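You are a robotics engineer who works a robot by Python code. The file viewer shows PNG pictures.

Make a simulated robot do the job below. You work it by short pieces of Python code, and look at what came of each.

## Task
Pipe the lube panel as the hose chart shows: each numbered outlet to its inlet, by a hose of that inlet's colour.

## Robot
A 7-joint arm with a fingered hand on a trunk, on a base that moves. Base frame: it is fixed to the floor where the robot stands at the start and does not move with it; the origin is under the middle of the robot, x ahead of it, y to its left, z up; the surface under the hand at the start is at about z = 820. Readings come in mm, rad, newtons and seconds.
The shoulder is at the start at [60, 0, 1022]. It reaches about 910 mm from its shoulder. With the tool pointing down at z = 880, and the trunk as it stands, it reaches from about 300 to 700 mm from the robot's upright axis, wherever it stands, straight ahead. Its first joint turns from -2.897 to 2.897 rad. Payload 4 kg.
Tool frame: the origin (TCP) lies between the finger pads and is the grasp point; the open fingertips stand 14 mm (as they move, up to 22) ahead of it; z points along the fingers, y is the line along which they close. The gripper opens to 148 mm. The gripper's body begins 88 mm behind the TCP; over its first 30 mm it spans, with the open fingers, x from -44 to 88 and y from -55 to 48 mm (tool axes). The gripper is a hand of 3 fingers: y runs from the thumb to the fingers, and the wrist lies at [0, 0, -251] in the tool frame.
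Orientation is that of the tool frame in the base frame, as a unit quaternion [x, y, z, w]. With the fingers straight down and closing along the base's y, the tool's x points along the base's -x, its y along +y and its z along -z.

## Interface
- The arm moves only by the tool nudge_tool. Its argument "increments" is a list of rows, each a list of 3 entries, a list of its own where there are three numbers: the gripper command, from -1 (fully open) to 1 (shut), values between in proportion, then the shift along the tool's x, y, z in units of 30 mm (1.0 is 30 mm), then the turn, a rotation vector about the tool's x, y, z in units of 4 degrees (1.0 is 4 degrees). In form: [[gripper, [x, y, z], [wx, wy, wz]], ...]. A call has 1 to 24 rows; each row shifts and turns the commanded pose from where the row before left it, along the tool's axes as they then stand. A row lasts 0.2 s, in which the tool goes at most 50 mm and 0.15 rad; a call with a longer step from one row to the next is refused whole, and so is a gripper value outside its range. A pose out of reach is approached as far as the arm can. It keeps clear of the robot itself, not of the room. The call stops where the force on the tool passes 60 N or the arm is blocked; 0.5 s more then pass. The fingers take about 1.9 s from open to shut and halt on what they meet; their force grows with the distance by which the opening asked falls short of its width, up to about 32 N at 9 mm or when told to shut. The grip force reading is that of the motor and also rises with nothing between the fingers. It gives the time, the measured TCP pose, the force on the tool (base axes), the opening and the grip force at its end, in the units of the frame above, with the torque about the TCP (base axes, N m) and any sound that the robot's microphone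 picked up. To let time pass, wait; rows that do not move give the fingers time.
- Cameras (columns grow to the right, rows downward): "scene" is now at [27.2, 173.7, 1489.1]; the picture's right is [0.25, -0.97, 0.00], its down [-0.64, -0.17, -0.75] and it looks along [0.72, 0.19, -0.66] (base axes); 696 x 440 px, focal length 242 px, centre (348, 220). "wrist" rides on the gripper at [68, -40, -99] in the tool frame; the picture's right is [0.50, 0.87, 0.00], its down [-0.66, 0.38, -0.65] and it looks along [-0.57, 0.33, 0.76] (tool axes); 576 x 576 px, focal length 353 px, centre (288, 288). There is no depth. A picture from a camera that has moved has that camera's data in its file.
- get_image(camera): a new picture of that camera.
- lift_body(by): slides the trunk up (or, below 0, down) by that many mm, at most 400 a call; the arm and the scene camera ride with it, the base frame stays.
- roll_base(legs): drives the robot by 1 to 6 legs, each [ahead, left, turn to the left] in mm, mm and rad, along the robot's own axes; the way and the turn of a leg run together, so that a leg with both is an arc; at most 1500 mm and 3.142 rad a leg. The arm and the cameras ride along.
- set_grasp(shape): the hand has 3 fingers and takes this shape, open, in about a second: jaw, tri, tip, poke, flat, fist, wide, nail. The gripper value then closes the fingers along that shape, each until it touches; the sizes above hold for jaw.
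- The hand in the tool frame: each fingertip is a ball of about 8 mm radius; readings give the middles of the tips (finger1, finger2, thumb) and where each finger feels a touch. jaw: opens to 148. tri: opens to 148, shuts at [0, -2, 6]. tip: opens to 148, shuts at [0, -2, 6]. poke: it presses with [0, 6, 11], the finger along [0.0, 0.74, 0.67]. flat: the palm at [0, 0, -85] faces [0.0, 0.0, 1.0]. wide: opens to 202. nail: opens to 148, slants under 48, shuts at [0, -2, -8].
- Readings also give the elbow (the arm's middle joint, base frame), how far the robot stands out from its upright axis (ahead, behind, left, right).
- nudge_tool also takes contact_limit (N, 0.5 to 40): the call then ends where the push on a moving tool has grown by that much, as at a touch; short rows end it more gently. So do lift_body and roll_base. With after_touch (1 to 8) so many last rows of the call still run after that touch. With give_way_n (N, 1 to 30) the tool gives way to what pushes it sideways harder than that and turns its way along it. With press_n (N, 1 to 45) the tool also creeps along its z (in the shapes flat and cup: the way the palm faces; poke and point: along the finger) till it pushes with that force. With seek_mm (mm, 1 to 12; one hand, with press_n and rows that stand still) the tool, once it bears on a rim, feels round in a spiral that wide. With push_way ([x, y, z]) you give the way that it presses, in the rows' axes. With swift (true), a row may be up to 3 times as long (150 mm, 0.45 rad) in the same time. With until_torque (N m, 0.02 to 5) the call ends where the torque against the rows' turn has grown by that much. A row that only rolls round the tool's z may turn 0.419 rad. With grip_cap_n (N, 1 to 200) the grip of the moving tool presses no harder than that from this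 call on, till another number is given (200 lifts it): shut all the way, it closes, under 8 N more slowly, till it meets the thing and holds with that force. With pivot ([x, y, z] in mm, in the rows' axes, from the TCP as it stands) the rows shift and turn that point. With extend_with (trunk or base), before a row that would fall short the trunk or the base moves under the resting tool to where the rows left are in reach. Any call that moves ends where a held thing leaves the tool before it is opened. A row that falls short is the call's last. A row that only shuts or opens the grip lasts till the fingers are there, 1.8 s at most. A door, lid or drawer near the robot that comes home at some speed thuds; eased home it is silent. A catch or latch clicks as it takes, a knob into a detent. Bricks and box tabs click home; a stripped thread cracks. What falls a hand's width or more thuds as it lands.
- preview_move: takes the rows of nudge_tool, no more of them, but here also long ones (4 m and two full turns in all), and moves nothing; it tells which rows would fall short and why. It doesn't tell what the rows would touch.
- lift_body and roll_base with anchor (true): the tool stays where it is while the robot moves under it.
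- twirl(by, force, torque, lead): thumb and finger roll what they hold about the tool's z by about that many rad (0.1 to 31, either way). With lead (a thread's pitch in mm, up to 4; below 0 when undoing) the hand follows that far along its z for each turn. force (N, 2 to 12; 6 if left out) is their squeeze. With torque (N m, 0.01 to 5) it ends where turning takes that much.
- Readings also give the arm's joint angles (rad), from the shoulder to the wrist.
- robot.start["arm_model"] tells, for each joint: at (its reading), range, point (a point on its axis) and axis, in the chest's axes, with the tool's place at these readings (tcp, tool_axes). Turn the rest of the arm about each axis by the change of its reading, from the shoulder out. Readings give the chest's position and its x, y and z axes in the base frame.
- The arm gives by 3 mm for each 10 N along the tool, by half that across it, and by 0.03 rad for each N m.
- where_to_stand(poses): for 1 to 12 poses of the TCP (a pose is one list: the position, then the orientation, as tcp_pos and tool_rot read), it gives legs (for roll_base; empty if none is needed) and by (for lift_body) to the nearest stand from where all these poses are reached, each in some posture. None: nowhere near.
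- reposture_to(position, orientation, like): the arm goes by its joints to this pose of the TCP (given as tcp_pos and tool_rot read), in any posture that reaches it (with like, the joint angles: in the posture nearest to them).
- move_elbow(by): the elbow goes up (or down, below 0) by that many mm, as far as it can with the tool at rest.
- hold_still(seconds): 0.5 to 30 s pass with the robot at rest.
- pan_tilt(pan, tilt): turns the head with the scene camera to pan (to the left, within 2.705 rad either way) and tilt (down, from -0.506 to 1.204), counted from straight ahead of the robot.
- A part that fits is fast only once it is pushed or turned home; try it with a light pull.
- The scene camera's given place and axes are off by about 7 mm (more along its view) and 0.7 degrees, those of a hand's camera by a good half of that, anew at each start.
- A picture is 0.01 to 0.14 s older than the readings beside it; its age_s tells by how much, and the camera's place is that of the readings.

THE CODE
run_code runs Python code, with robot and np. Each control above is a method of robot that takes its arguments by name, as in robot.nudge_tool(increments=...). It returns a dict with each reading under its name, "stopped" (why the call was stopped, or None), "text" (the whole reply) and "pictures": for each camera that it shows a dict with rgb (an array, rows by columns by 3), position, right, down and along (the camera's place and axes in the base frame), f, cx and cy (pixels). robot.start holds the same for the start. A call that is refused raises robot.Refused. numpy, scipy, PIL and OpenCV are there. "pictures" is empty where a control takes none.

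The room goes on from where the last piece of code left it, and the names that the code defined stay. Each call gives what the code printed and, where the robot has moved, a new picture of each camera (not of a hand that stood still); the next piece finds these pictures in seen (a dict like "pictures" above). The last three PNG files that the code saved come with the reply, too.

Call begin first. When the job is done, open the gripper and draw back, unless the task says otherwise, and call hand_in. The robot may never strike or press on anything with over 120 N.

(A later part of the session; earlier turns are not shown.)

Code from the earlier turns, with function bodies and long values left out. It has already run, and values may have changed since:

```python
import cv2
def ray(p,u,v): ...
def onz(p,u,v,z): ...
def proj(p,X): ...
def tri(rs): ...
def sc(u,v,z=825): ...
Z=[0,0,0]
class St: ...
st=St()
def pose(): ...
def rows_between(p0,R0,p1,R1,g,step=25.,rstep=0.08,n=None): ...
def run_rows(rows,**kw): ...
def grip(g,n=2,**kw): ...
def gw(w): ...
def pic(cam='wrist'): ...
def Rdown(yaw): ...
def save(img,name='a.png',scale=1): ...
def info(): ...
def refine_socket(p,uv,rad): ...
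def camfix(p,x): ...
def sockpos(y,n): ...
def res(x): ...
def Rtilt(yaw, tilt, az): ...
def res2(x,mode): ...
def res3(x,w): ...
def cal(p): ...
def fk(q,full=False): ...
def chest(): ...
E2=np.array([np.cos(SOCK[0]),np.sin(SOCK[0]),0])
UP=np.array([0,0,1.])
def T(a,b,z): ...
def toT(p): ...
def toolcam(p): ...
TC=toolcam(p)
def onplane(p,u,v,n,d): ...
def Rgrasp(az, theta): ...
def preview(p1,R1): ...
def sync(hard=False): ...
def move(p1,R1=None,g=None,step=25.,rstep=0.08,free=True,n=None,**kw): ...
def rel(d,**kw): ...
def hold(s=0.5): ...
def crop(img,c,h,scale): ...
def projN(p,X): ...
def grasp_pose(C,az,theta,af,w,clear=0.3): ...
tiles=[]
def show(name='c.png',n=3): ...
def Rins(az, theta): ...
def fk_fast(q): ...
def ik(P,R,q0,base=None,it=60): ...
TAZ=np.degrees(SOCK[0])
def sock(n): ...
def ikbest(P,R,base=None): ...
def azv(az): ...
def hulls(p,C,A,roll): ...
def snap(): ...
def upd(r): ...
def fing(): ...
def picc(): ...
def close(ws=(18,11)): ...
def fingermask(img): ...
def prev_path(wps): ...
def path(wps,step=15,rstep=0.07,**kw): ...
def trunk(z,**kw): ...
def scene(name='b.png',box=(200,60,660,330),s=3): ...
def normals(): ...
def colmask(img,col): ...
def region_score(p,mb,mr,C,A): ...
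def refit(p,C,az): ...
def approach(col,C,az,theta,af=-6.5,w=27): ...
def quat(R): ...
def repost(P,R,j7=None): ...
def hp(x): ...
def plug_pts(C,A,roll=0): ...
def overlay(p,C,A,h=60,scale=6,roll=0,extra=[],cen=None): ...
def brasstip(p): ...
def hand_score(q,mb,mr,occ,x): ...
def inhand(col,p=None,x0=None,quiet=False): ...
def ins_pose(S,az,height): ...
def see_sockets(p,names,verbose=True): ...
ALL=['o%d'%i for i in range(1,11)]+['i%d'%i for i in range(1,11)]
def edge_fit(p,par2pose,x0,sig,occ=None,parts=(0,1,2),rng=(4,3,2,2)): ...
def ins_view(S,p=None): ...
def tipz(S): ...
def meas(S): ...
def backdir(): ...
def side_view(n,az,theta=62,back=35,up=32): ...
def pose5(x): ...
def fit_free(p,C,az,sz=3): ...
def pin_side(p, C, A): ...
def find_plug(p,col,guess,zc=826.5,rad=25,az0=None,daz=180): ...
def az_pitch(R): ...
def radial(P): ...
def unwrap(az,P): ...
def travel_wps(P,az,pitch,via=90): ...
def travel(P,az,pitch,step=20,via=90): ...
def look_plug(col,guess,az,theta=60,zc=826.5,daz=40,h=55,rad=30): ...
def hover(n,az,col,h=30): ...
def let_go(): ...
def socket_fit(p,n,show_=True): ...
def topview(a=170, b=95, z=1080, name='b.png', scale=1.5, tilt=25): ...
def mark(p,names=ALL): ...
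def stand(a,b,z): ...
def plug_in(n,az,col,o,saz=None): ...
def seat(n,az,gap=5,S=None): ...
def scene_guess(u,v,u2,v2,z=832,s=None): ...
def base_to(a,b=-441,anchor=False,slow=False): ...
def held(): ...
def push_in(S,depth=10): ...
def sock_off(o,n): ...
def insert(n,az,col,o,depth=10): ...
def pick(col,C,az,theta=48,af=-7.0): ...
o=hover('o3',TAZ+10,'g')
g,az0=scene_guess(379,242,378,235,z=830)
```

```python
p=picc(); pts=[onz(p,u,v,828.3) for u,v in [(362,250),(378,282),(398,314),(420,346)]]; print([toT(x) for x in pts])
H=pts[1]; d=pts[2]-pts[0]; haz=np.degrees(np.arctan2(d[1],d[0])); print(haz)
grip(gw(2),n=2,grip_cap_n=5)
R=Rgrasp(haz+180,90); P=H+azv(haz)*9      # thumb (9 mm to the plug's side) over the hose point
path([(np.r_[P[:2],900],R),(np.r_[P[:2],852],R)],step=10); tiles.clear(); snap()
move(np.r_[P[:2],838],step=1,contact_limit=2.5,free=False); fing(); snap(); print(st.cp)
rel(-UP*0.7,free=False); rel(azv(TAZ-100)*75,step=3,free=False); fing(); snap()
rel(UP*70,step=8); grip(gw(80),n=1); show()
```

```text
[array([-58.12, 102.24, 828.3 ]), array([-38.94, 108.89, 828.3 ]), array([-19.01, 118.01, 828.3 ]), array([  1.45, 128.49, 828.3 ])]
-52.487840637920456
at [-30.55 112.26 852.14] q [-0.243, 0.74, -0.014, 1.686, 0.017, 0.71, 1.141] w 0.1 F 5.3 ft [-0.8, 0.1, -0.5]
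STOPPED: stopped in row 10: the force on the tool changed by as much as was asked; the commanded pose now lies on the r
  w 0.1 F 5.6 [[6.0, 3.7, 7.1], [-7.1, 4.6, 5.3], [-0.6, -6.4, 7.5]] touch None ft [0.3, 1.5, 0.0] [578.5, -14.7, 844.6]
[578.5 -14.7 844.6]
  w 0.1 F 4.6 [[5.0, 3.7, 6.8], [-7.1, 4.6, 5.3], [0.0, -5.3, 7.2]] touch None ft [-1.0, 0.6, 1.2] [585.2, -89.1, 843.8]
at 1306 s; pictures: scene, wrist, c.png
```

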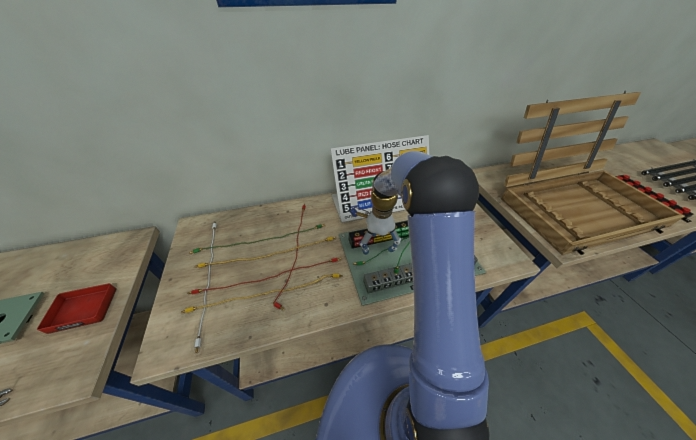

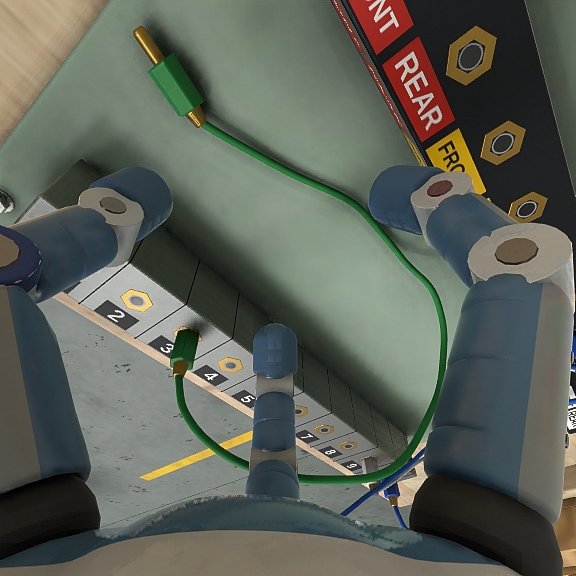

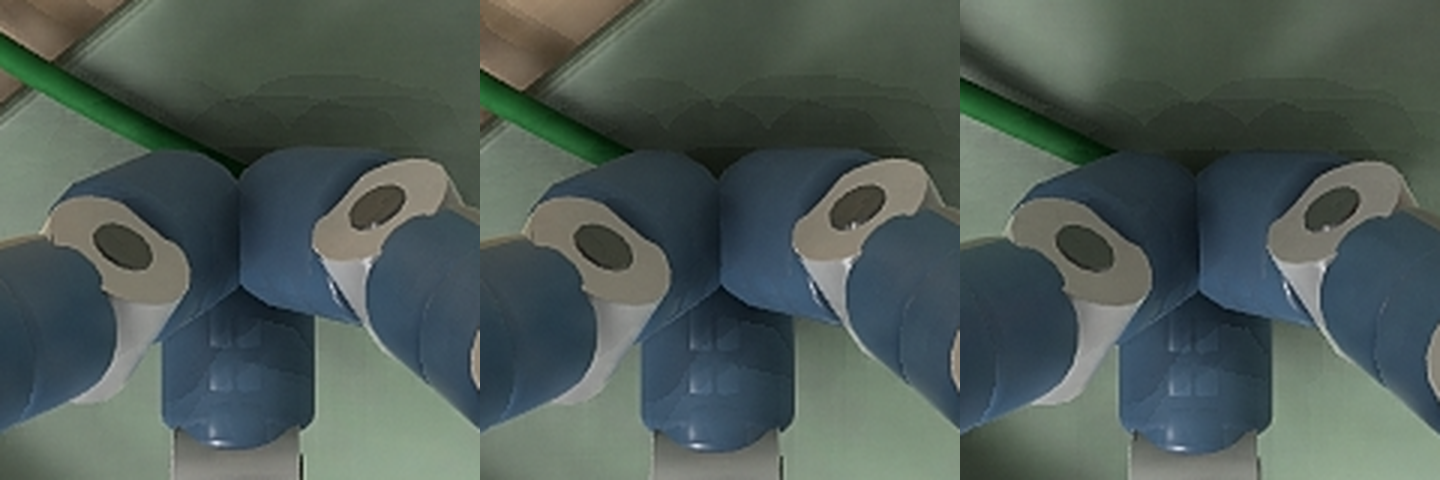

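```python
tiles.clear(); hold(); g,az0=scene_guess(174,85,198,120,z=832.5,s=picc())
C,az=look_plug('g',g,az0,zc=832.5,theta=58,daz=32); pick('g',C,az)
path([(np.r_[st.cp[:2],930],Rgrasp(az,60)),(T(110,150,1000),Rgrasp(135,100))],step=10); held()
trunk(1050,anchor=True)
o=hover('i6',TAZ-50,'g'); show()
```

```text
guess [-20.96  88.62 832.5 ] 97.15009310196467
at [-12.79  87.68 887.6 ] q [0.215, 0.723, 0.173, 1.747, 0.572, 0.883, 0.965] w 79.9 F 0.1 ft [0.5, 0.0, 0.0]
plug g T [-19.72  89.07 832.5 ] az 97.0 score 0.86 pin 1.00/0.00 edge 0.03 n 135
at [-15.57  88.26 868.1 ] q [0.33, 0.845, 0.244, 1.705, 0.663, 0.941, 0.817] w 28.5 F 0.0 ft [0.3, 0.8, 0.0]
  refit [0.06 0.66 0.  ] daz 0.6 edge 0.24 n 128
STOPPED: stopped in row 8: the force on the tool changed by as much as was asked; the commanded pose now lies on the ro
  contact dz 0.1 [[12.3, 12.1, 14.4], [-10.2, 11.9, 13.7], None]
  w 6.7 F 4.9 [[12.0, 5.5, 6.0], [-12.1, 5.2, 5.3], [-0.2, -6.9, 5.2]] touch [[7.0, 6.7, 7.9], [-7.1, 7.0, 7.9], [0.5, -3.2, 10.2]] ft [0.3, -0.4, 3.8] [559.9, -38.3, 844.9]
  w 5.2 F 12.1 [[10.9, 3.3, 4.6], [-10.3, 5.0, 5.8], [0.1, -3.1, 2.8]] touch [[5.9, 6.1, 8.5], [-5.4, 5.8, 8.6], None] ft [0.2, -0.1, 0.1] [559.4, -36.2, 860.4]
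inhand [-0.13  4.28 16.14 47.99 -1.59  0.35] tip [ -0.83 -14.29  32.86] edge 0.25 n 64 fingers s -7.2 h 8.2
at [110.2  149.82 999.74] q [-0.07, 0.592, -0.045, 1.447, -0.133, 0.986, 0.895] w 5.1 F 11.7 ft [-0.3, 0.0, 0.6]
at [178.7  180.24 931.22] q [-0.66, 0.689, -0.764, 1.874, -0.939, 0.11, 1.705] w 5.1 F 11.4 ft [0.1, -0.7, 0.1]
inhand [-0.01  4.1  14.9  53.12  0.2  -0.06] tip [  0.08 -15.89  29.9 ] edge 0.38 n 69 fingers s -5.6 h 8.2
  shift [ 0.13 -0.17 -1.23  5.14]
sockets {'i5': [2.0, -0.25], 'i6': [2.0, -0.5]}
at 1339 s; pictures: scene, wrist, c.png
```

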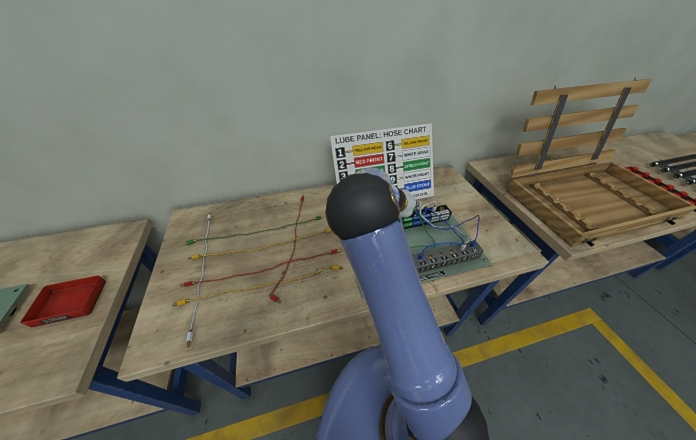

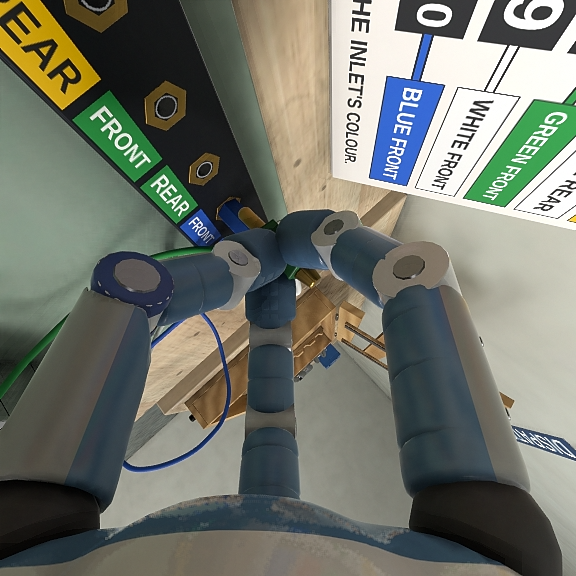

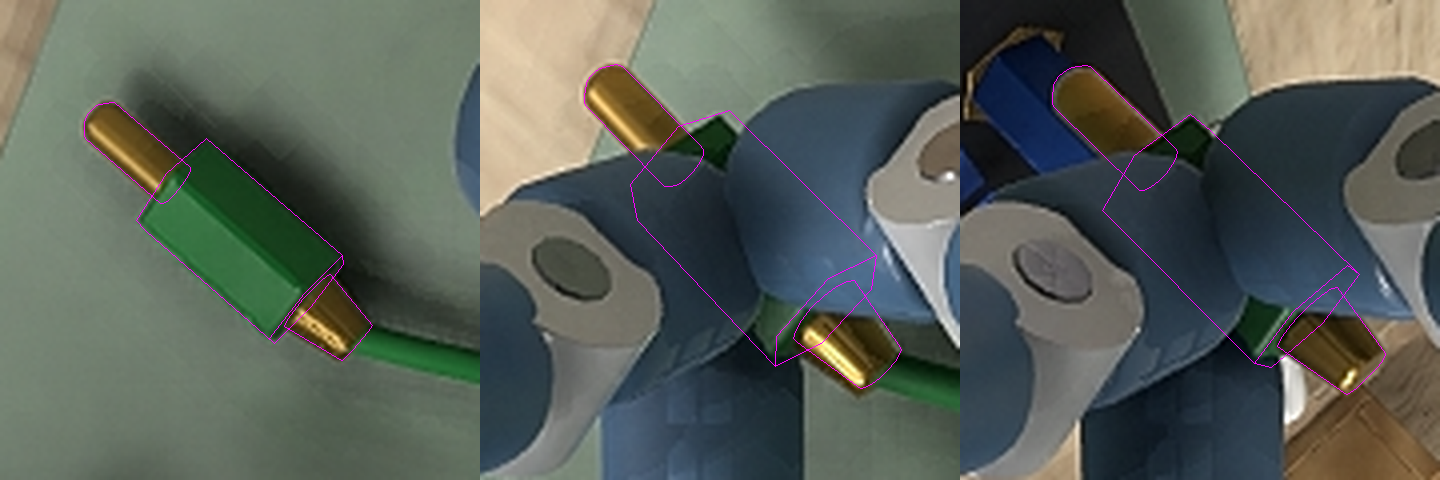

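```python
tiles.clear(); plug_in('i6',TAZ-50,'g',o); show(n=3)
```

```text
-0.7/0.3;  2.5/0.2;  3.3/1.9;  5.3/4.5;  7.9/3.1;  7.8/4.6;  9.2/6.7;  10.4/8.3;[-0.47, 0.79, 8.3]
  w 5.2 F 12.1 [[10.1, 5.6, 4.6], [-9.4, 5.9, 4.9], [0.0, -2.5, 3.1]] touch [[6.1, 7.3, 10.2], [-6.6, 6.5, 10.4], None] ft [0.3, 0.8, 8.6] [698.9, -201.1, 889.1]
at [191.15 189.88 943.91] q [0.316, 0.99, 0.499, 0.794, -0.417, 1.435, -0.229] w 25.4 F 0.0 ft [0.1, 1.0, 0.7]
  >> heard: snap
  seat i6 44.9/4 44.1/9 43.2/10 42.3/12 40.5/9* 39.7/11 39.2/14 37.5/16 37.2/19 37.1/20 36.7/24 [1.63, 0.01, 23.66] w 8.8 tips z 3.8
at 1376 s; pictures: scene, wrist, c.png
```

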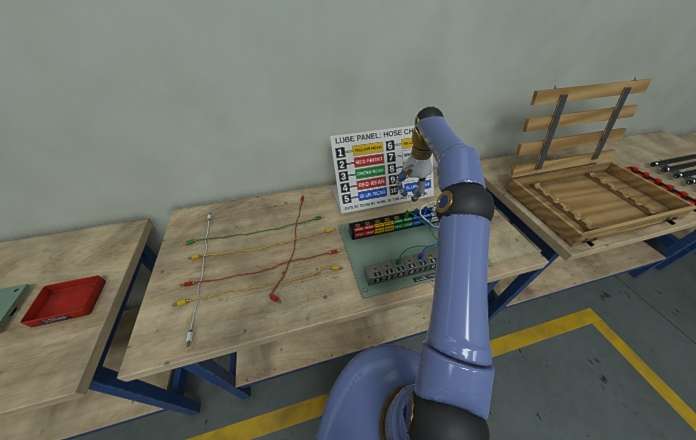

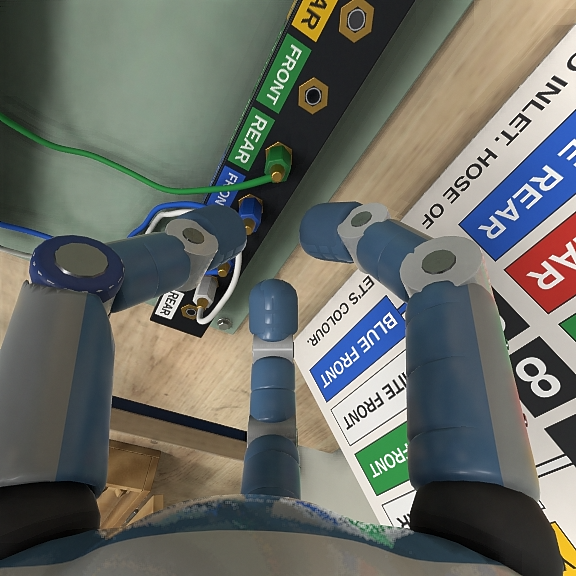

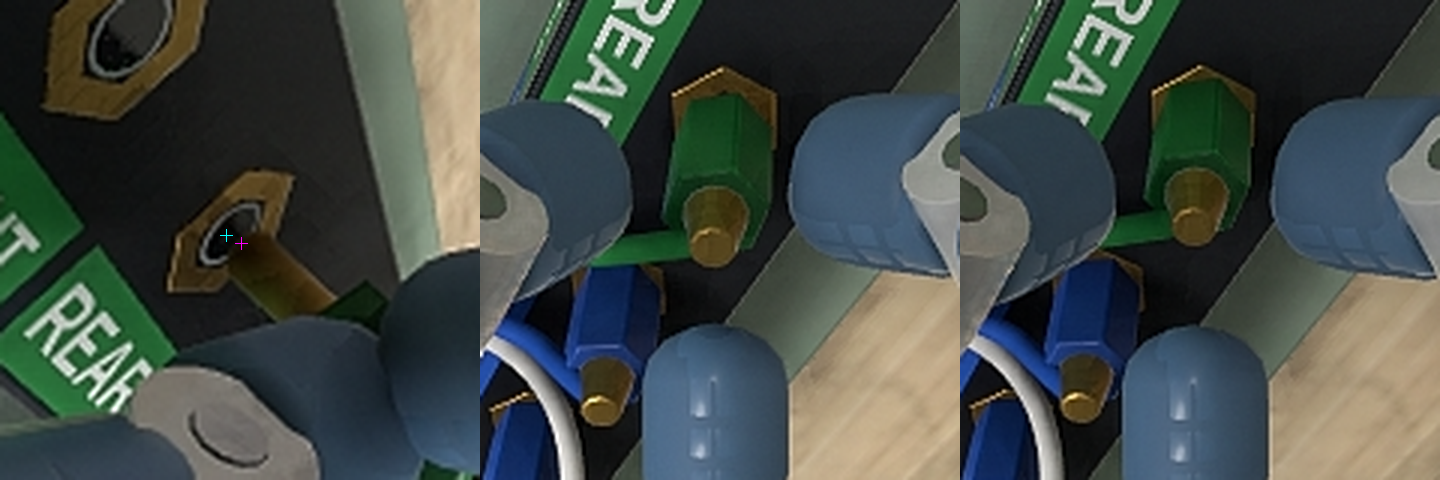

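```python
tiles.clear(); g,az0=scene_guess(190,242,210,240,z=826)
rel(UP*60-E2*80,step=15); travel(T(-130,80,1060),105,75)
base_to(-430,-422); trunk(1050); grip(gw(80),n=1)
travel(T(-570,240,920),85,55); hold(); sync()
C,az=find_plug(picc(),'g',g,rad=45); show()
P,R=grasp_pose(C,az,48,-7,27)
for a in (-480,-440,-400): print(a,ikbest(P,R,stand(a,-418,1030)),ikbest(P+UP*25,R,stand(a,-418,1030)))
```

```text
guess [-605.84  307.41  826.  ] 98.05833135257893
at [-130.     80.   1059.94] q [0.01, 0.342, 0.414, 1.525, 0.129, 1.272, 1.655] w 25.0 F 0.0 ft [0.4, 0.7, 0.6]
base [-425.74 -427.02] 0.001 tcp [-490.45   99.95 1062.2 ] q [0.012, 0.342, 0.414, 1.525, 0.131, 1.272, 1.653]
at [-569.39  239.22  918.85] q [-0.061, 0.803, 0.417, 1.37, 0.36, 0.789, 1.756] w 79.7 F 0.1 ft [1.4, -0.2, 0.5]
plug g T [-595.68  309.32  826.5 ] az 120.0 score 0.82 pin 1.00/0.00 edge 0.24 n 128
-480 (array([-0.21,  1.41,  0.08,  0.33,  0.59,  1.6 ,  1.24]), 56.9, 0.3) (array([-0.2 ,  1.38,  0.08,  0.33,  0.59,  1.63,  1.26]), 57.3, 0.3)
-440 (array([-0.26,  1.41,  0.08,  0.33,  0.6 ,  1.57,  1.28]), 55.9, 0.3) (array([-0.26,  1.38,  0.08,  0.33,  0.6 ,  1.6 ,  1.31]), 56.3, 0.3)
-400 (array([-0.32,  1.41,  0.09,  0.33,  0.61,  1.53,  1.33]), 57.5, 0.3) (array([-0.32,  1.38,  0.09,  0.33,  0.6 ,  1.56,  1.35]), 57.9, 0.3)
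at 1391 s; pictures: scene, wrist, c.png
```

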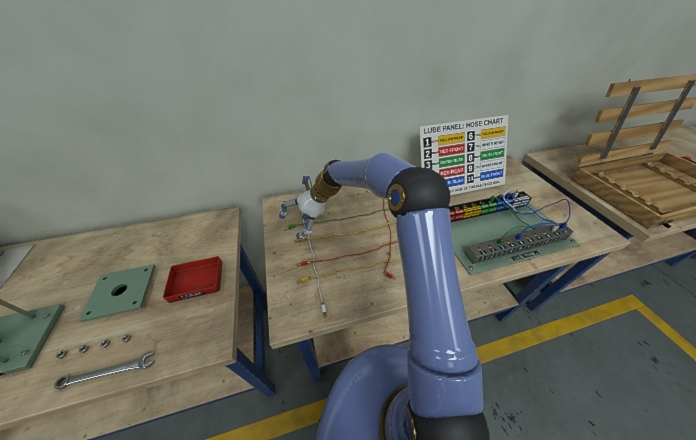

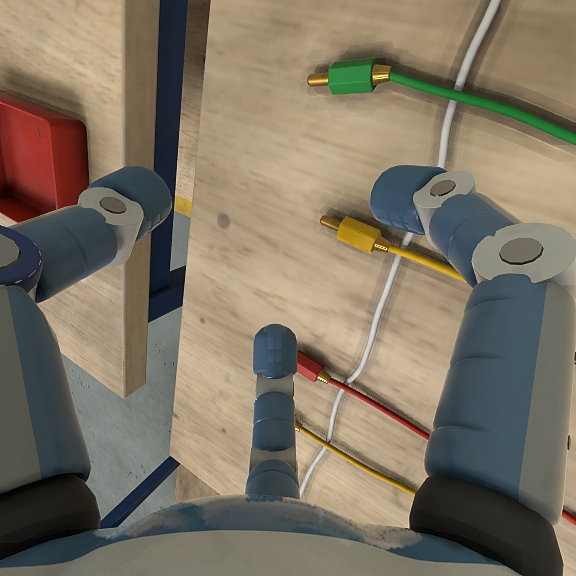

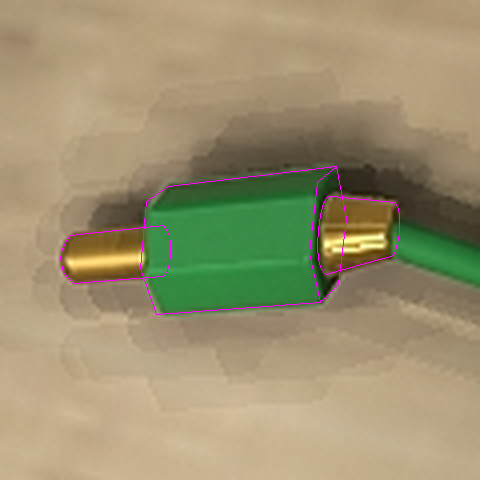

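```python
tiles.clear(); g,az0=scene_guess(318,218,305,220,z=826,s=pic('scene')) if False else (T(-135,312,826),285)
travel(T(-520,100,1050),105,75)
base_to(-280,-422)
travel(T(-260,100,1040),300,75); travel(T(-165,260,925),310,52); hold(); sync()
p=picc(); C,az=find_plug(p,'g',g,rad=45); show()
P,R=grasp_pose(C,az,48,-7,27)
for a in (-340,-300,-260): print(a,ikbest(P,R,stand(a,-418,1030)))
```

```text
at [-519.98   99.83 1049.95] q [-0.08, 0.353, 0.375, 1.541, 0.141, 1.232, 1.698] w 79.7 F 0.0 ft [-0.3, 0.4, 0.4]
base [-286.05 -415.58] -0.004 tcp [-372.56  104.7  1048.2 ] q [-0.08, 0.354, 0.375, 1.538, 0.14, 1.234, 1.698]
at [-259.98  100.08 1040.22] q [0.239, 0.386, 0.836, 1.635, -0.571, 1.299, -1.363] w 79.7 F 0.0 ft [0.5, -0.1, 0.0]
at [-165.12  260.16  925.  ] q [-0.024, 0.845, 0.545, 1.342, -1.192, 1.15, -1.297] w 79.7 F 0.1 ft [-0.5, 0.6, -0.4]
plug g T [-125.15  308.78  826.5 ] az 292.3 score 0.78 pin 1.00/0.00 edge 0.14 n 101
-340 (array([-0.28,  1.27, -0.17,  0.64, -0.61,  1.19, -1.5 ]), 0, 0.61)
-300 (array([-0.35,  1.26, -0.18,  0.65, -0.6 ,  1.22, -1.46]), 0, 0.61)
-260 (array([-0.41,  1.28, -0.19,  0.62, -0.58,  1.28, -1.42]), 0, 0.58)
at 1409 s; pictures: scene, wrist, c.png
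```

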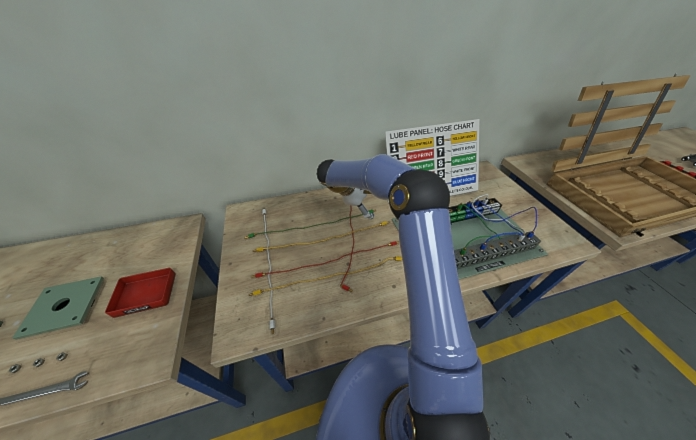

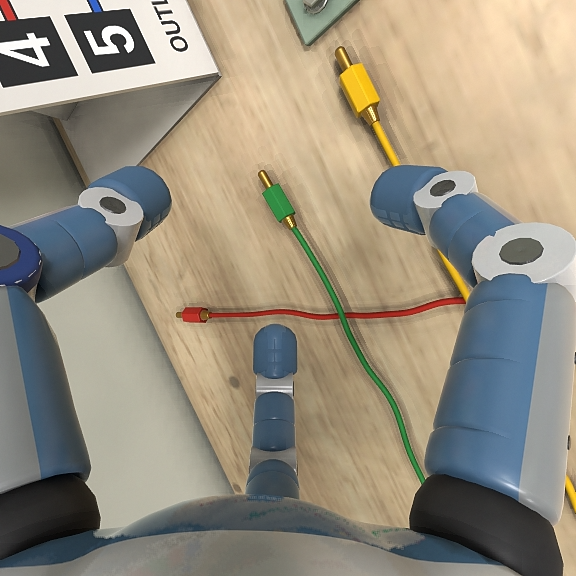

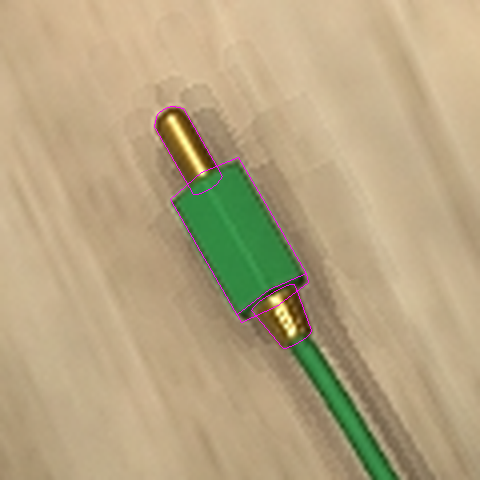

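```python
tiles.clear(); pick('g',C,az)
path([(T(-170,280,950),Rgrasp(305,46)),(T(-300,265,1040),Rgrasp(320,42))],step=9); held()
trunk(1152); base_to(-500,-441,anchor=True); held()
path([(T(-440,290,1250),Rgrasp(330,32)),(T(-500,290,1310),Rgrasp(332,28)),(T(-480,270,1355),Rgrasp(332,28))],step=8); held(); hold(1)
path([(T(-400,135,1355),Rgrasp(325,34))],step=8); held(); fing()
upd(robot.pan_tilt(pan=0.15,tilt=0.7)); show()
```

```text
at [-129.49  307.94  862.36] q [-0.187, 1.271, 0.428, 0.661, -1.169, 1.389, -1.319] w 25.9 F 0.0 ft [-0.3, -0.7, 0.6]
  refit [0.28 0.87 0.  ] daz -0.3 edge 0.24 n 137
STOPPED: stopped in row 7: the force on the tool changed by as much as was asked; the commanded pose now lies on the ro
  contact dz 0.2 [[12.3, 12.3, 14.9], [-11.4, 12.5, 15.4], None]
  w 7.5 F 4.6 [[11.0, 4.6, 5.0], [-12.3, 6.0, 4.4], [0.0, -7.3, 4.7]] touch [[6.5, 7.0, 7.0], [-7.1, 8.3, 7.5], [0.4, -3.7, 11.1]] ft [-0.2, -0.4, 4.9] [740.1, 132.2, 838.8]
  w 4.4 F 11.5 [[10.2, 5.6, 4.8], [-9.6, 6.4, 4.2], [-0.2, -1.8, 4.2]] touch [[6.0, 6.3, 9.4], [-5.7, 5.3, 9.0], None] ft [0.2, 0.1, -0.7] [741.3, 134.0, 851.3]
inhand [-0.14  4.63 15.4  47.01 -1.29  0.5 ] tip [ -0.7  -13.65  32.44] edge 0.21 n 61 fingers s -8.4 h 7.0
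at [-299.75  265.24 1039.96] q [-0.318, 0.723, 0.522, 1.262, -1.225, 1.335, -1.349] w 4.4 F 12.1 ft [0.9, 0.7, 0.5]
base [-494.74 -442.58] 0.001 tcp [-301.05  263.85 1145.5 ] q [0.075, 0.691, 0.494, 1.307, -1.241, 1.018, -1.59]
at [-479.91  270.28 1355.47] q [-0.258, 0.557, 0.569, 1.035, -1.332, 1.295, -1.778] w 4.3 F 12.2 ft [0.2, -0.4, -0.3]
at [-399.98  135.16 1354.9 ] q [0.017, 0.122, 0.552, 1.538, -1.014, 1.18, -1.763] w 3.7 F 12.0 ft [0.0, 0.4, 0.2]
  w 3.7 F 12.0 [[10.7, 5.4, 5.0], [-9.6, 6.4, 4.2], [0.7, -1.6, 3.1]] touch [[6.0, 6.1, 10.2], [-5.6, 6.6, 10.1], [0.2, 1.0, 6.6]] ft [0.0, 0.4, 0.2] [502.3, 346.0, 1354.5]
at 1458 s; pictures: scene, wrist, c.png
```

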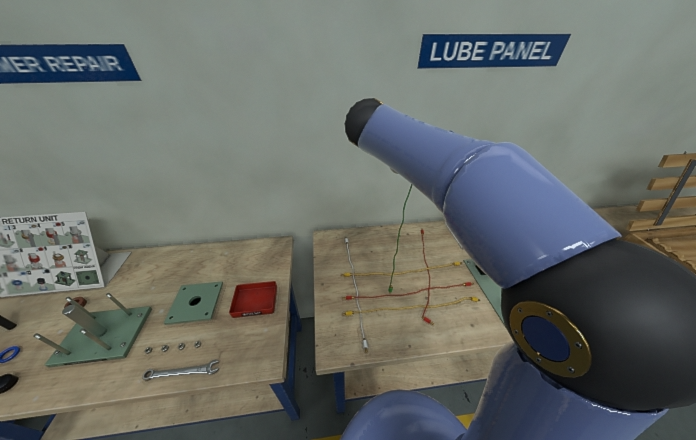

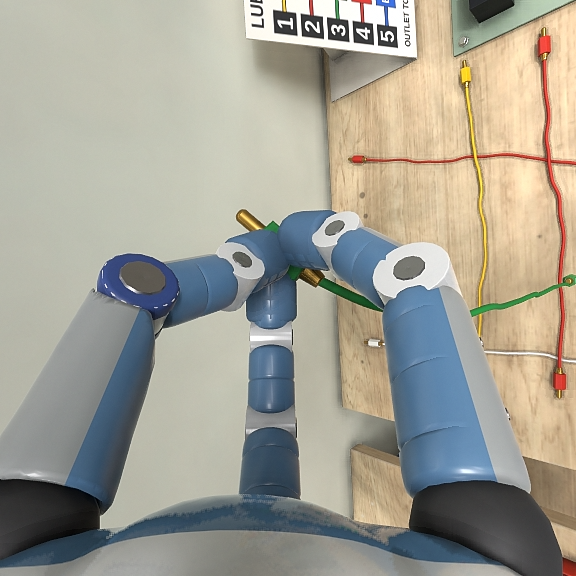

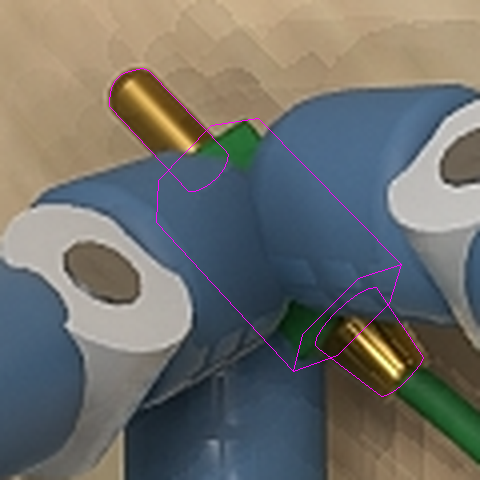

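```python
tiles.clear(); X,e=tri([ray(cal(pic()),570,281),ray(pic('scene'),391,289)]); print(toT(X),e); inhand('g')
base_to(-70,slow=True); held(); hold(2); fing()
path([(T(20,135,1350),Rgrasp(322,36)),(T(20,130,1305),Rgrasp(318,40)),(T(55,122,1262),Rgrasp(310,45)),(T(140,105,1195),Rgrasp(290,58)),(T(240,70,1090),Rgrasp(245,85)),(T(275,5,1010),Rgrasp(210,118))],step=8); held()
inhand('g'); upd(robot.pan_tilt(pan=0.0,tilt=0.8))
base_to(-30,-520,anchor=True); trunk(1050,anchor=True); held()
P,R=ins_pose(sock('o8'),TAZ+5,70); path([(P,R)],step=8); show()
```

```text
[-429.82  107.5   877.75] [3.409132212387975, 3.4091322123879166]
inhand [-0.14  5.06 14.92 60.49 -0.71 -0.04] tip [ -0.45 -16.7   27.24] edge 0.23 n 70 fingers s -5.8 h 8.6
base [ -67.46 -442.5 ] -0.009 tcp [  29.17  134.53 1355.4 ] q [0.017, 0.122, 0.552, 1.538, -1.014, 1.18, -1.763]
  w 3.7 F 11.8 [[11.3, 3.4, 4.5], [-10.6, 5.4, 5.3], [0.4, -0.6, 1.9]] touch [[5.7, 5.8, 9.3], [-6.5, 6.2, 10.1], [0.3, 1.7, 6.0]] ft [-0.5, 0.6, -0.2] [616.2, -67.7, 1355.4]
at [ 274.96    5.29 1009.74] q [1.052, 0.56, 0.539, 1.843, 0.295, 0.609, -1.367] w 3.7 F 12.1 ft [0.1, -0.3, -0.1]
inhand [ 0.24  3.85 12.12 55.   -1.    0.22] tip [ -0.2  -16.62  26.46] edge 0.28 n 61 fingers s -4.3 h 6.0
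base [ -32.43 -518.38] 0.002 tcp [ 273.52    7.01 1009.3 ] q [0.819, 0.609, 0.476, 1.735, 0.246, 0.581, -1.162]
at [268.06 -11.83 966.07] q [1.499, 0.712, 1.112, 2.086, 0.932, 0.211, -1.913] w 3.7 F 12.3 ft [0.4, 0.4, 0.3]
at 1499 s; pictures: scene, wrist, c.png
```

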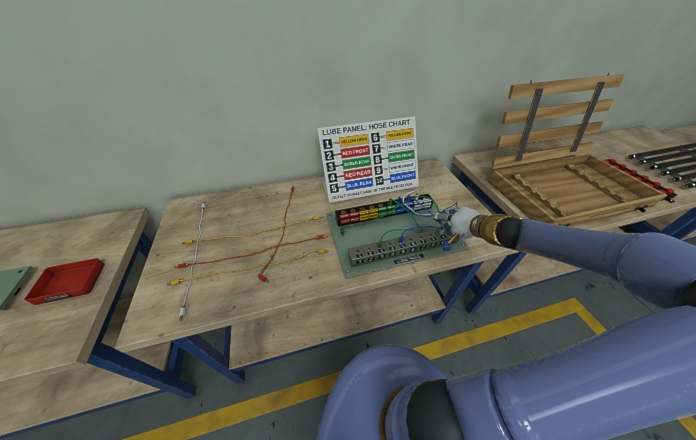

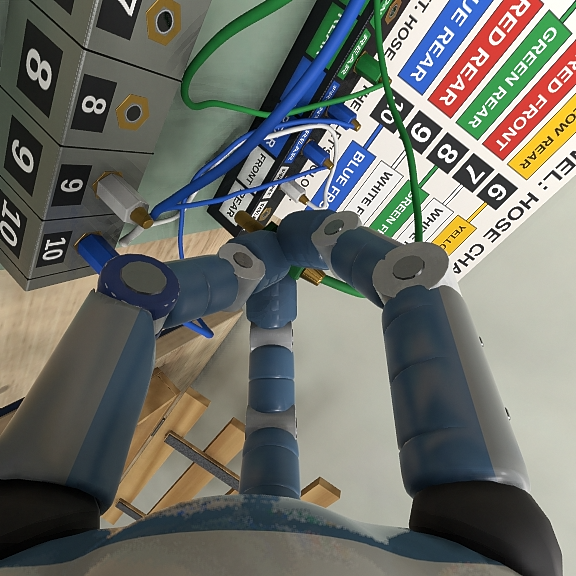

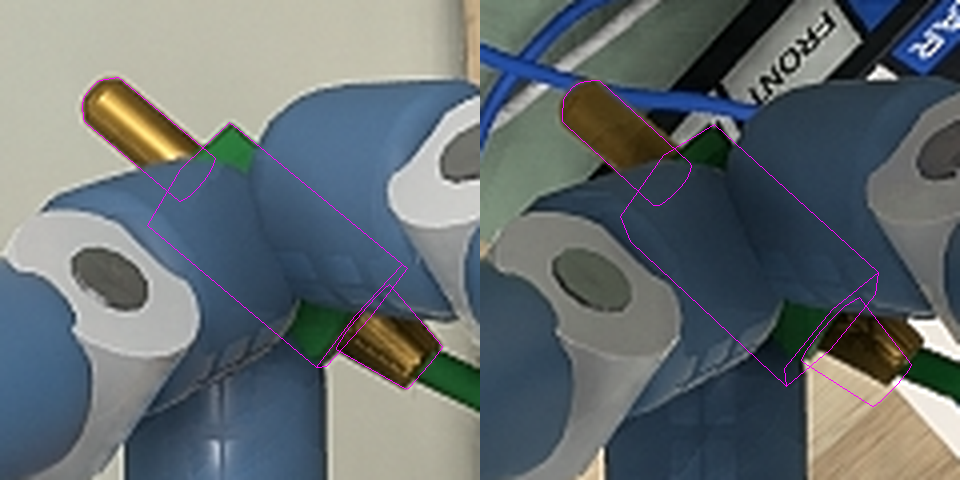

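```python
import inspect
tiles.clear(); inhand('g',x0=np.array([0,4.6,14.6,64,0,0.]))
P,R=ins_pose(sock('o8'),TAZ+5,32); path([(P,R)],step=6); hold(); sync(); inhand('g',x0=st.hx); inhand('g',x0=st.hx); o=see_sockets(picc(),ALL); fing(); print(st.r['elbow']); show()
```

```text
inhand [-0.01  5.07 14.86 62.66 -1.51 -0.01] tip [ -0.67 -17.13  26.34] edge 0.25 n 69 fingers s -3.7 h 9.5
at [267.5  -15.32 928.58] q [1.642, 1.14, 1.279, 2.147, 0.827, -0.019, -2.129] w 3.7 F 12.1 ft [-1.0, 0.3, 0.2]
inhand [ 0.11  4.78 14.8  62.49 -1.37  0.36] tip [ -0.49 -17.38  26.35] edge 0.26 n 69 fingers s -3.9 h 9.3
inhand [ 0.12  4.75 14.78 62.8  -1.22  0.45] tip [ -0.41 -17.48  26.2 ] edge 0.26 n 69 fingers s -3.9 h 9.3
sockets {'o7': [0.0, 1.0], 'o8': [0.0, 0.75]}
  w 3.7 F 11.9 [[11.3, 3.4, 4.5], [-9.6, 4.5, 4.9], [0.4, -0.6, 1.9]] touch [[6.3, 4.3, 10.1], [-6.1, 6.3, 10.1], [-0.4, 2.0, 5.9]] ft [-1.1, -0.1, -0.3] [536.0, -337.5, 929.0]
[44.6, -497.1, 1180.5]
at 1501 s; pictures: scene, wrist, c.png
```

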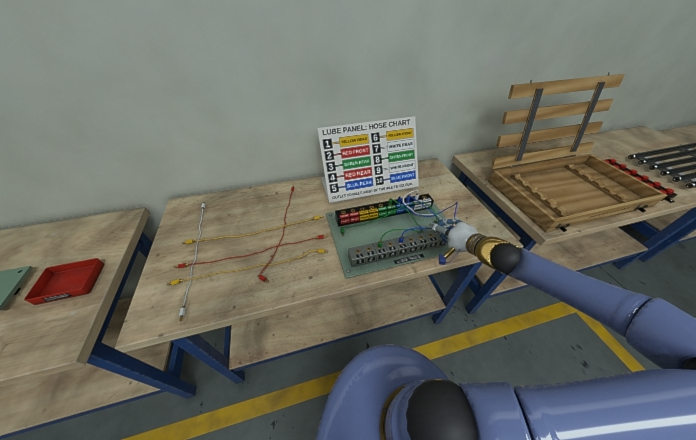

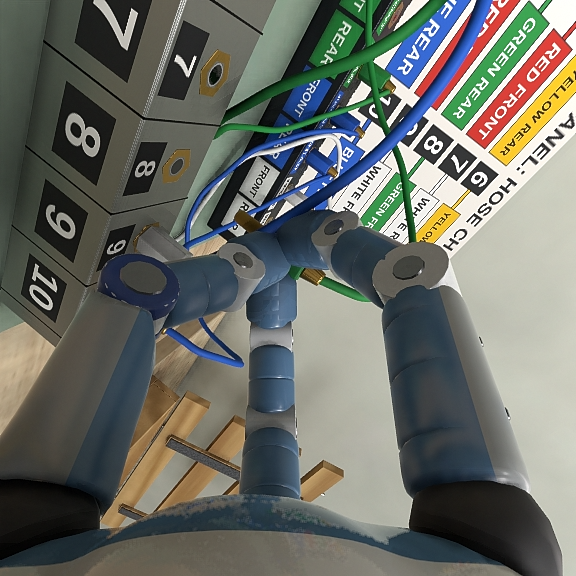

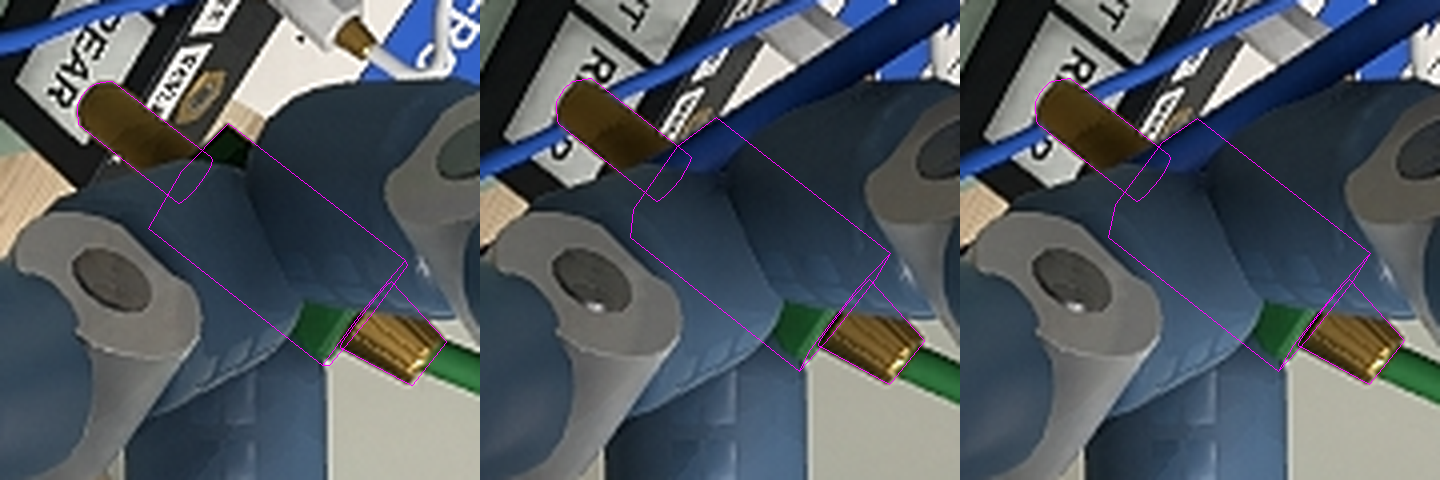

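```python
tiles.clear(); S=sock('o8')
P,R=ins_pose(S,TAZ+5,85); move(P,R,step=6)
P,R=ins_pose(S-E2*42,TAZ+5,85); move(P,R,step=6)
P,R=ins_pose(S-E2*42,TAZ+5,20); move(P,R,step=6,contact_limit=4); tiles.append(cv2.resize(pic()['rgb'],(480,480)))
P,R=ins_pose(S,TAZ+5,20); move(P,R,step=4,contact_limit=3); hold(); sync(); held(); inhand('g',x0=st.hx); o=see_sockets(picc(),ALL); fing(); show()
```

```text
inhand [ 0.15  4.49 14.63 62.53 -1.81  0.3 ] tip [ -0.63 -17.68  26.16] edge 0.25 n 71 fingers s -4.1 h 9.1
sockets {'o7': [0.5, 0.5], 'o8': [0.5, 0.5]}
  w 3.7 F 11.8 [[11.3, 3.4, 4.5], [-9.6, 4.5, 4.9], [0.4, -0.6, 1.9]] touch [[6.3, 5.5, 10.0], [-6.2, 6.0, 10.2], [0.0, 1.8, 5.8]] ft [0.6, 0.2, -0.5] [536.4, -338.7, 914.7]
at 1511 s; pictures: scene, wrist, c.png
```

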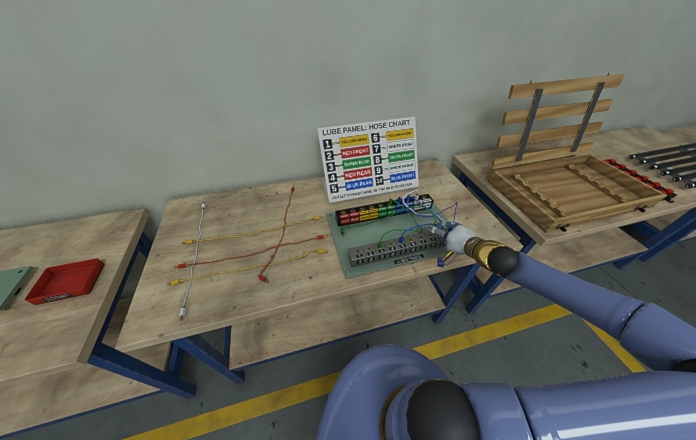

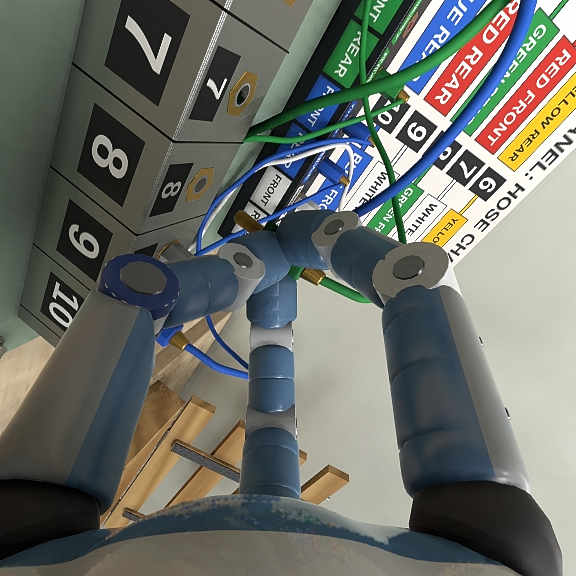

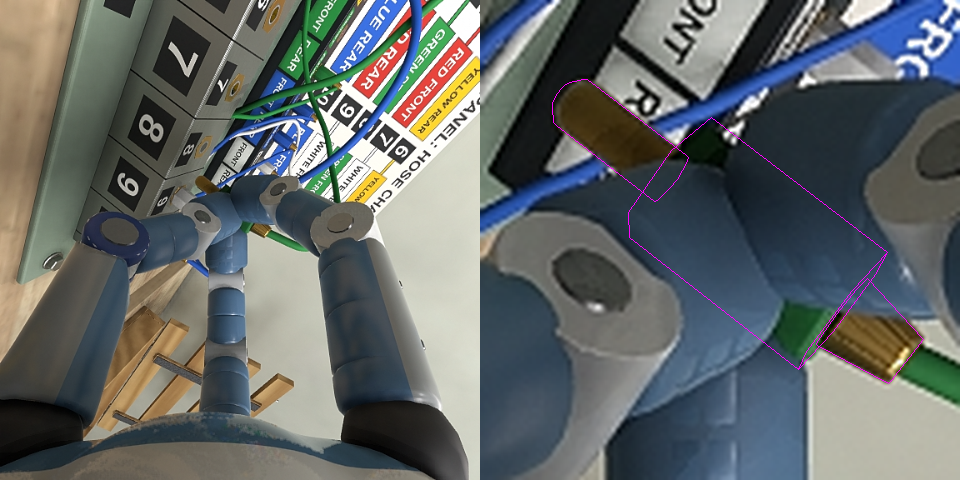

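```python
def sethx(x):
    st.hx=np.array(x,float); C_,A_,_=hp(st.hx); st.tip=C_+25*A_; st.A=A_
sethx([0.1,4.8,14.8,62.6,-1.2,0])
tiles.clear(); d,F=insert('o8',TAZ+5,'g',o,depth=8.5)
if d>6.5:
    b=backdir(); rel(UP*min(3.5,max(0,F[2])*0.45),step=2,free=False)
    rel(b*7+UP*13,g=gw(13),n=4,free=False); rel(b*10+UP*28,step=8); grip(gw(27),n=1); snap()
    seat('o8',TAZ,gap=6)
show(n=4); print(st.r['joint angles'])
```

```text
-1.6/-0.1;  0.6/2.8;  1.5/5.5;[-1.37, 0.04, 5.53]
  w 3.9 F 12.4 [[10.4, 4.8, 5.0], [-10.2, 6.0, 4.9], [0.1, 0.1, 3.4]] touch [[6.1, 5.9, 9.9], None, None] ft [-0.7, -0.9, 5.3] [536.4, -338.0, 894.8]
[1.634, 1.272, 1.25, 2.136, 0.777, -0.075, -2.199]
at 1517 s; pictures: scene, wrist, c.png
```

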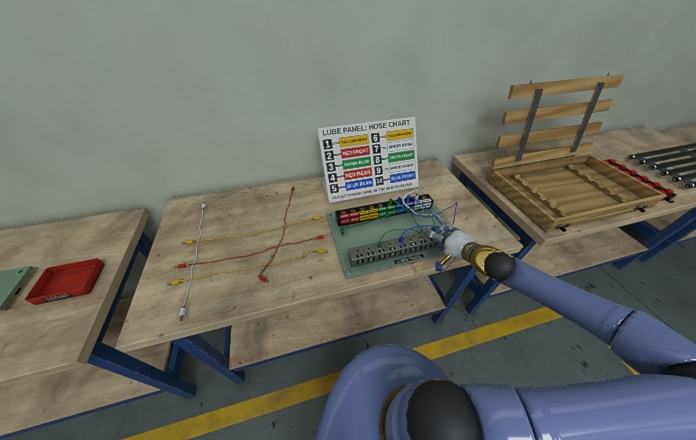

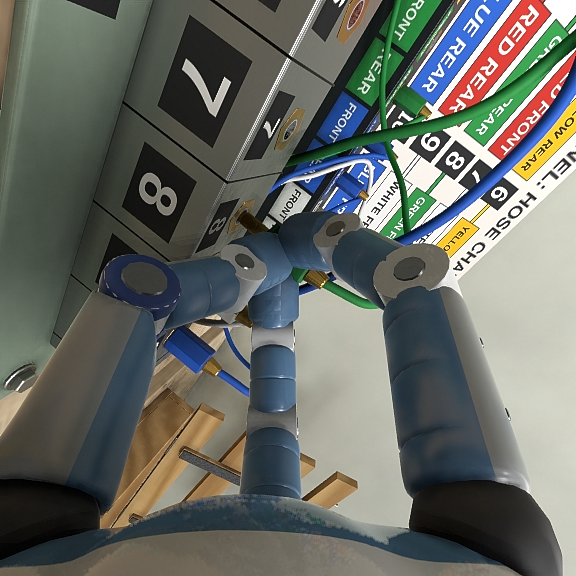

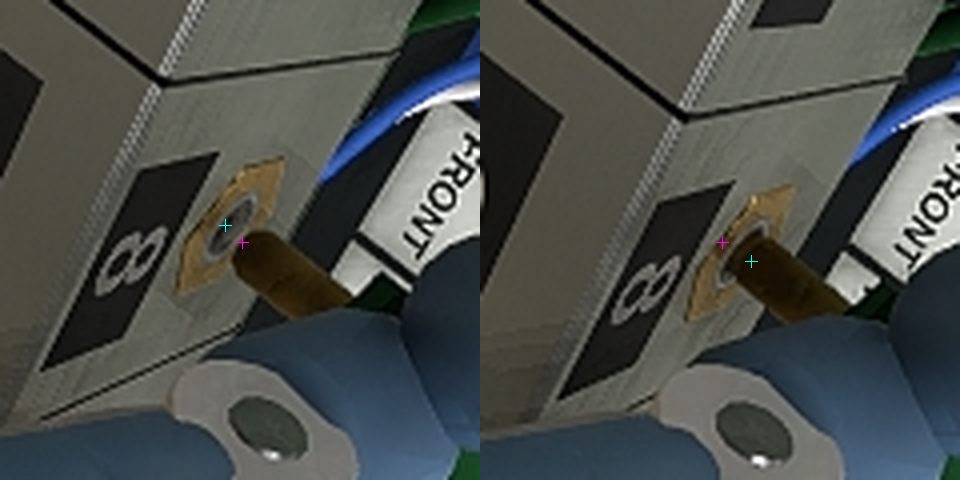

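```python
def peck(n,az,col,offs=((1.5,0),(-1.5,0),(0,1.3),(0,-1.3),(2.8,0)),depth=10):
    S0=st.S.copy()
    for u,v in offs:
        move(st.cp+UP*(4-tipz(S0)[2]),step=2,free=False); hold(); sync(); held()
        d=st.cR@(st.tip-TC['position']); d[2]=0; d/=np.linalg.norm(d); l=np.cross(UP,d)
        S=S0+d*u+l*v; P,R=ins_pose(S,az,2); move(P,R,step=2,free=False); print('peck',u,v,end=' ')
        for k in range(4):
            r=run_rows(rows_between(st.cp,st.cR,st.cp-UP*1.4,st.cR,st.g,n=1)+[[st.g,Z,Z]]*3); st.cp=st.cp-UP*1.4
            F=r.get('mean force') or r['ft_force']; print('%.1f/%.1f'%(-meas(S)[2],F[2]),end=' ')
            if F[2]>2.3: break
        else:
            dd,F=push_in(S,depth)
            if dd>6: return dd,F
        print(); 
    return 0,F
tiles.clear(); d,F=peck('o8',TAZ+5,'g',offs=((1.5,0),),depth=8.5); ins_view(st.S); fing(); show()
```

```text
peck 1.5 0 -2.3/-0.1 0.3/1.5 1.3/1.5 STOPPED: stopped in row 2: the held thing left the tool; the commanded pose is now the measured one
1.5/-0.8   3.5/1.8;  3.8/5.0;  5.1/7.9;  7.6/10.5;[-0.84, -0.68, 10.48]
  w 2.8 F 12.1 [[9.1, 6.9, 5.1], [-7.8, 7.6, 4.5], [0.6, 2.0, 1.6]] touch None ft [0.1, -0.5, 10.8] [538.2, -338.4, 888.7]
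at 1527 s; pictures: scene, wrist, c.png
```

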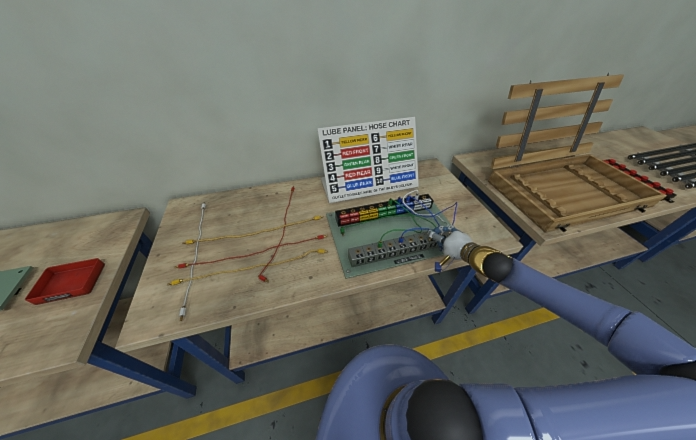

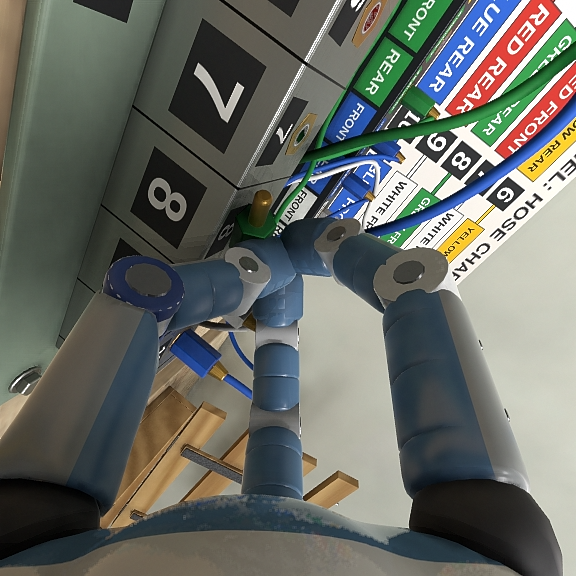

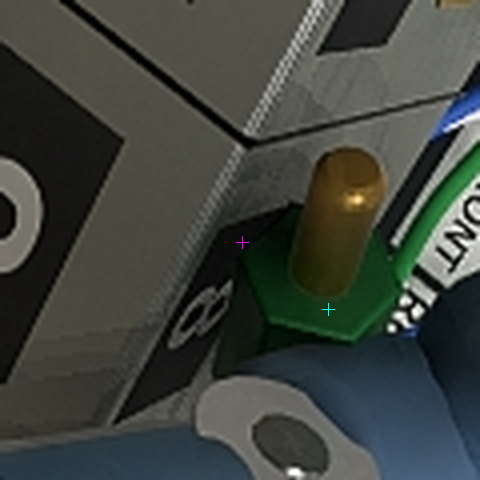

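```python
tiles.clear(); sync(True); rel(UP*25,step=3); snap(); rel(UP*45,step=8); grip(gw(70),n=2,grip_cap_n=3)
move(sock('o8')+UP*75-E2*10,Rins(TAZ,5),step=8); hold(); sync(); p=picc(); show()
```

```text
at 1536 s; pictures: scene, wrist, c.png
```

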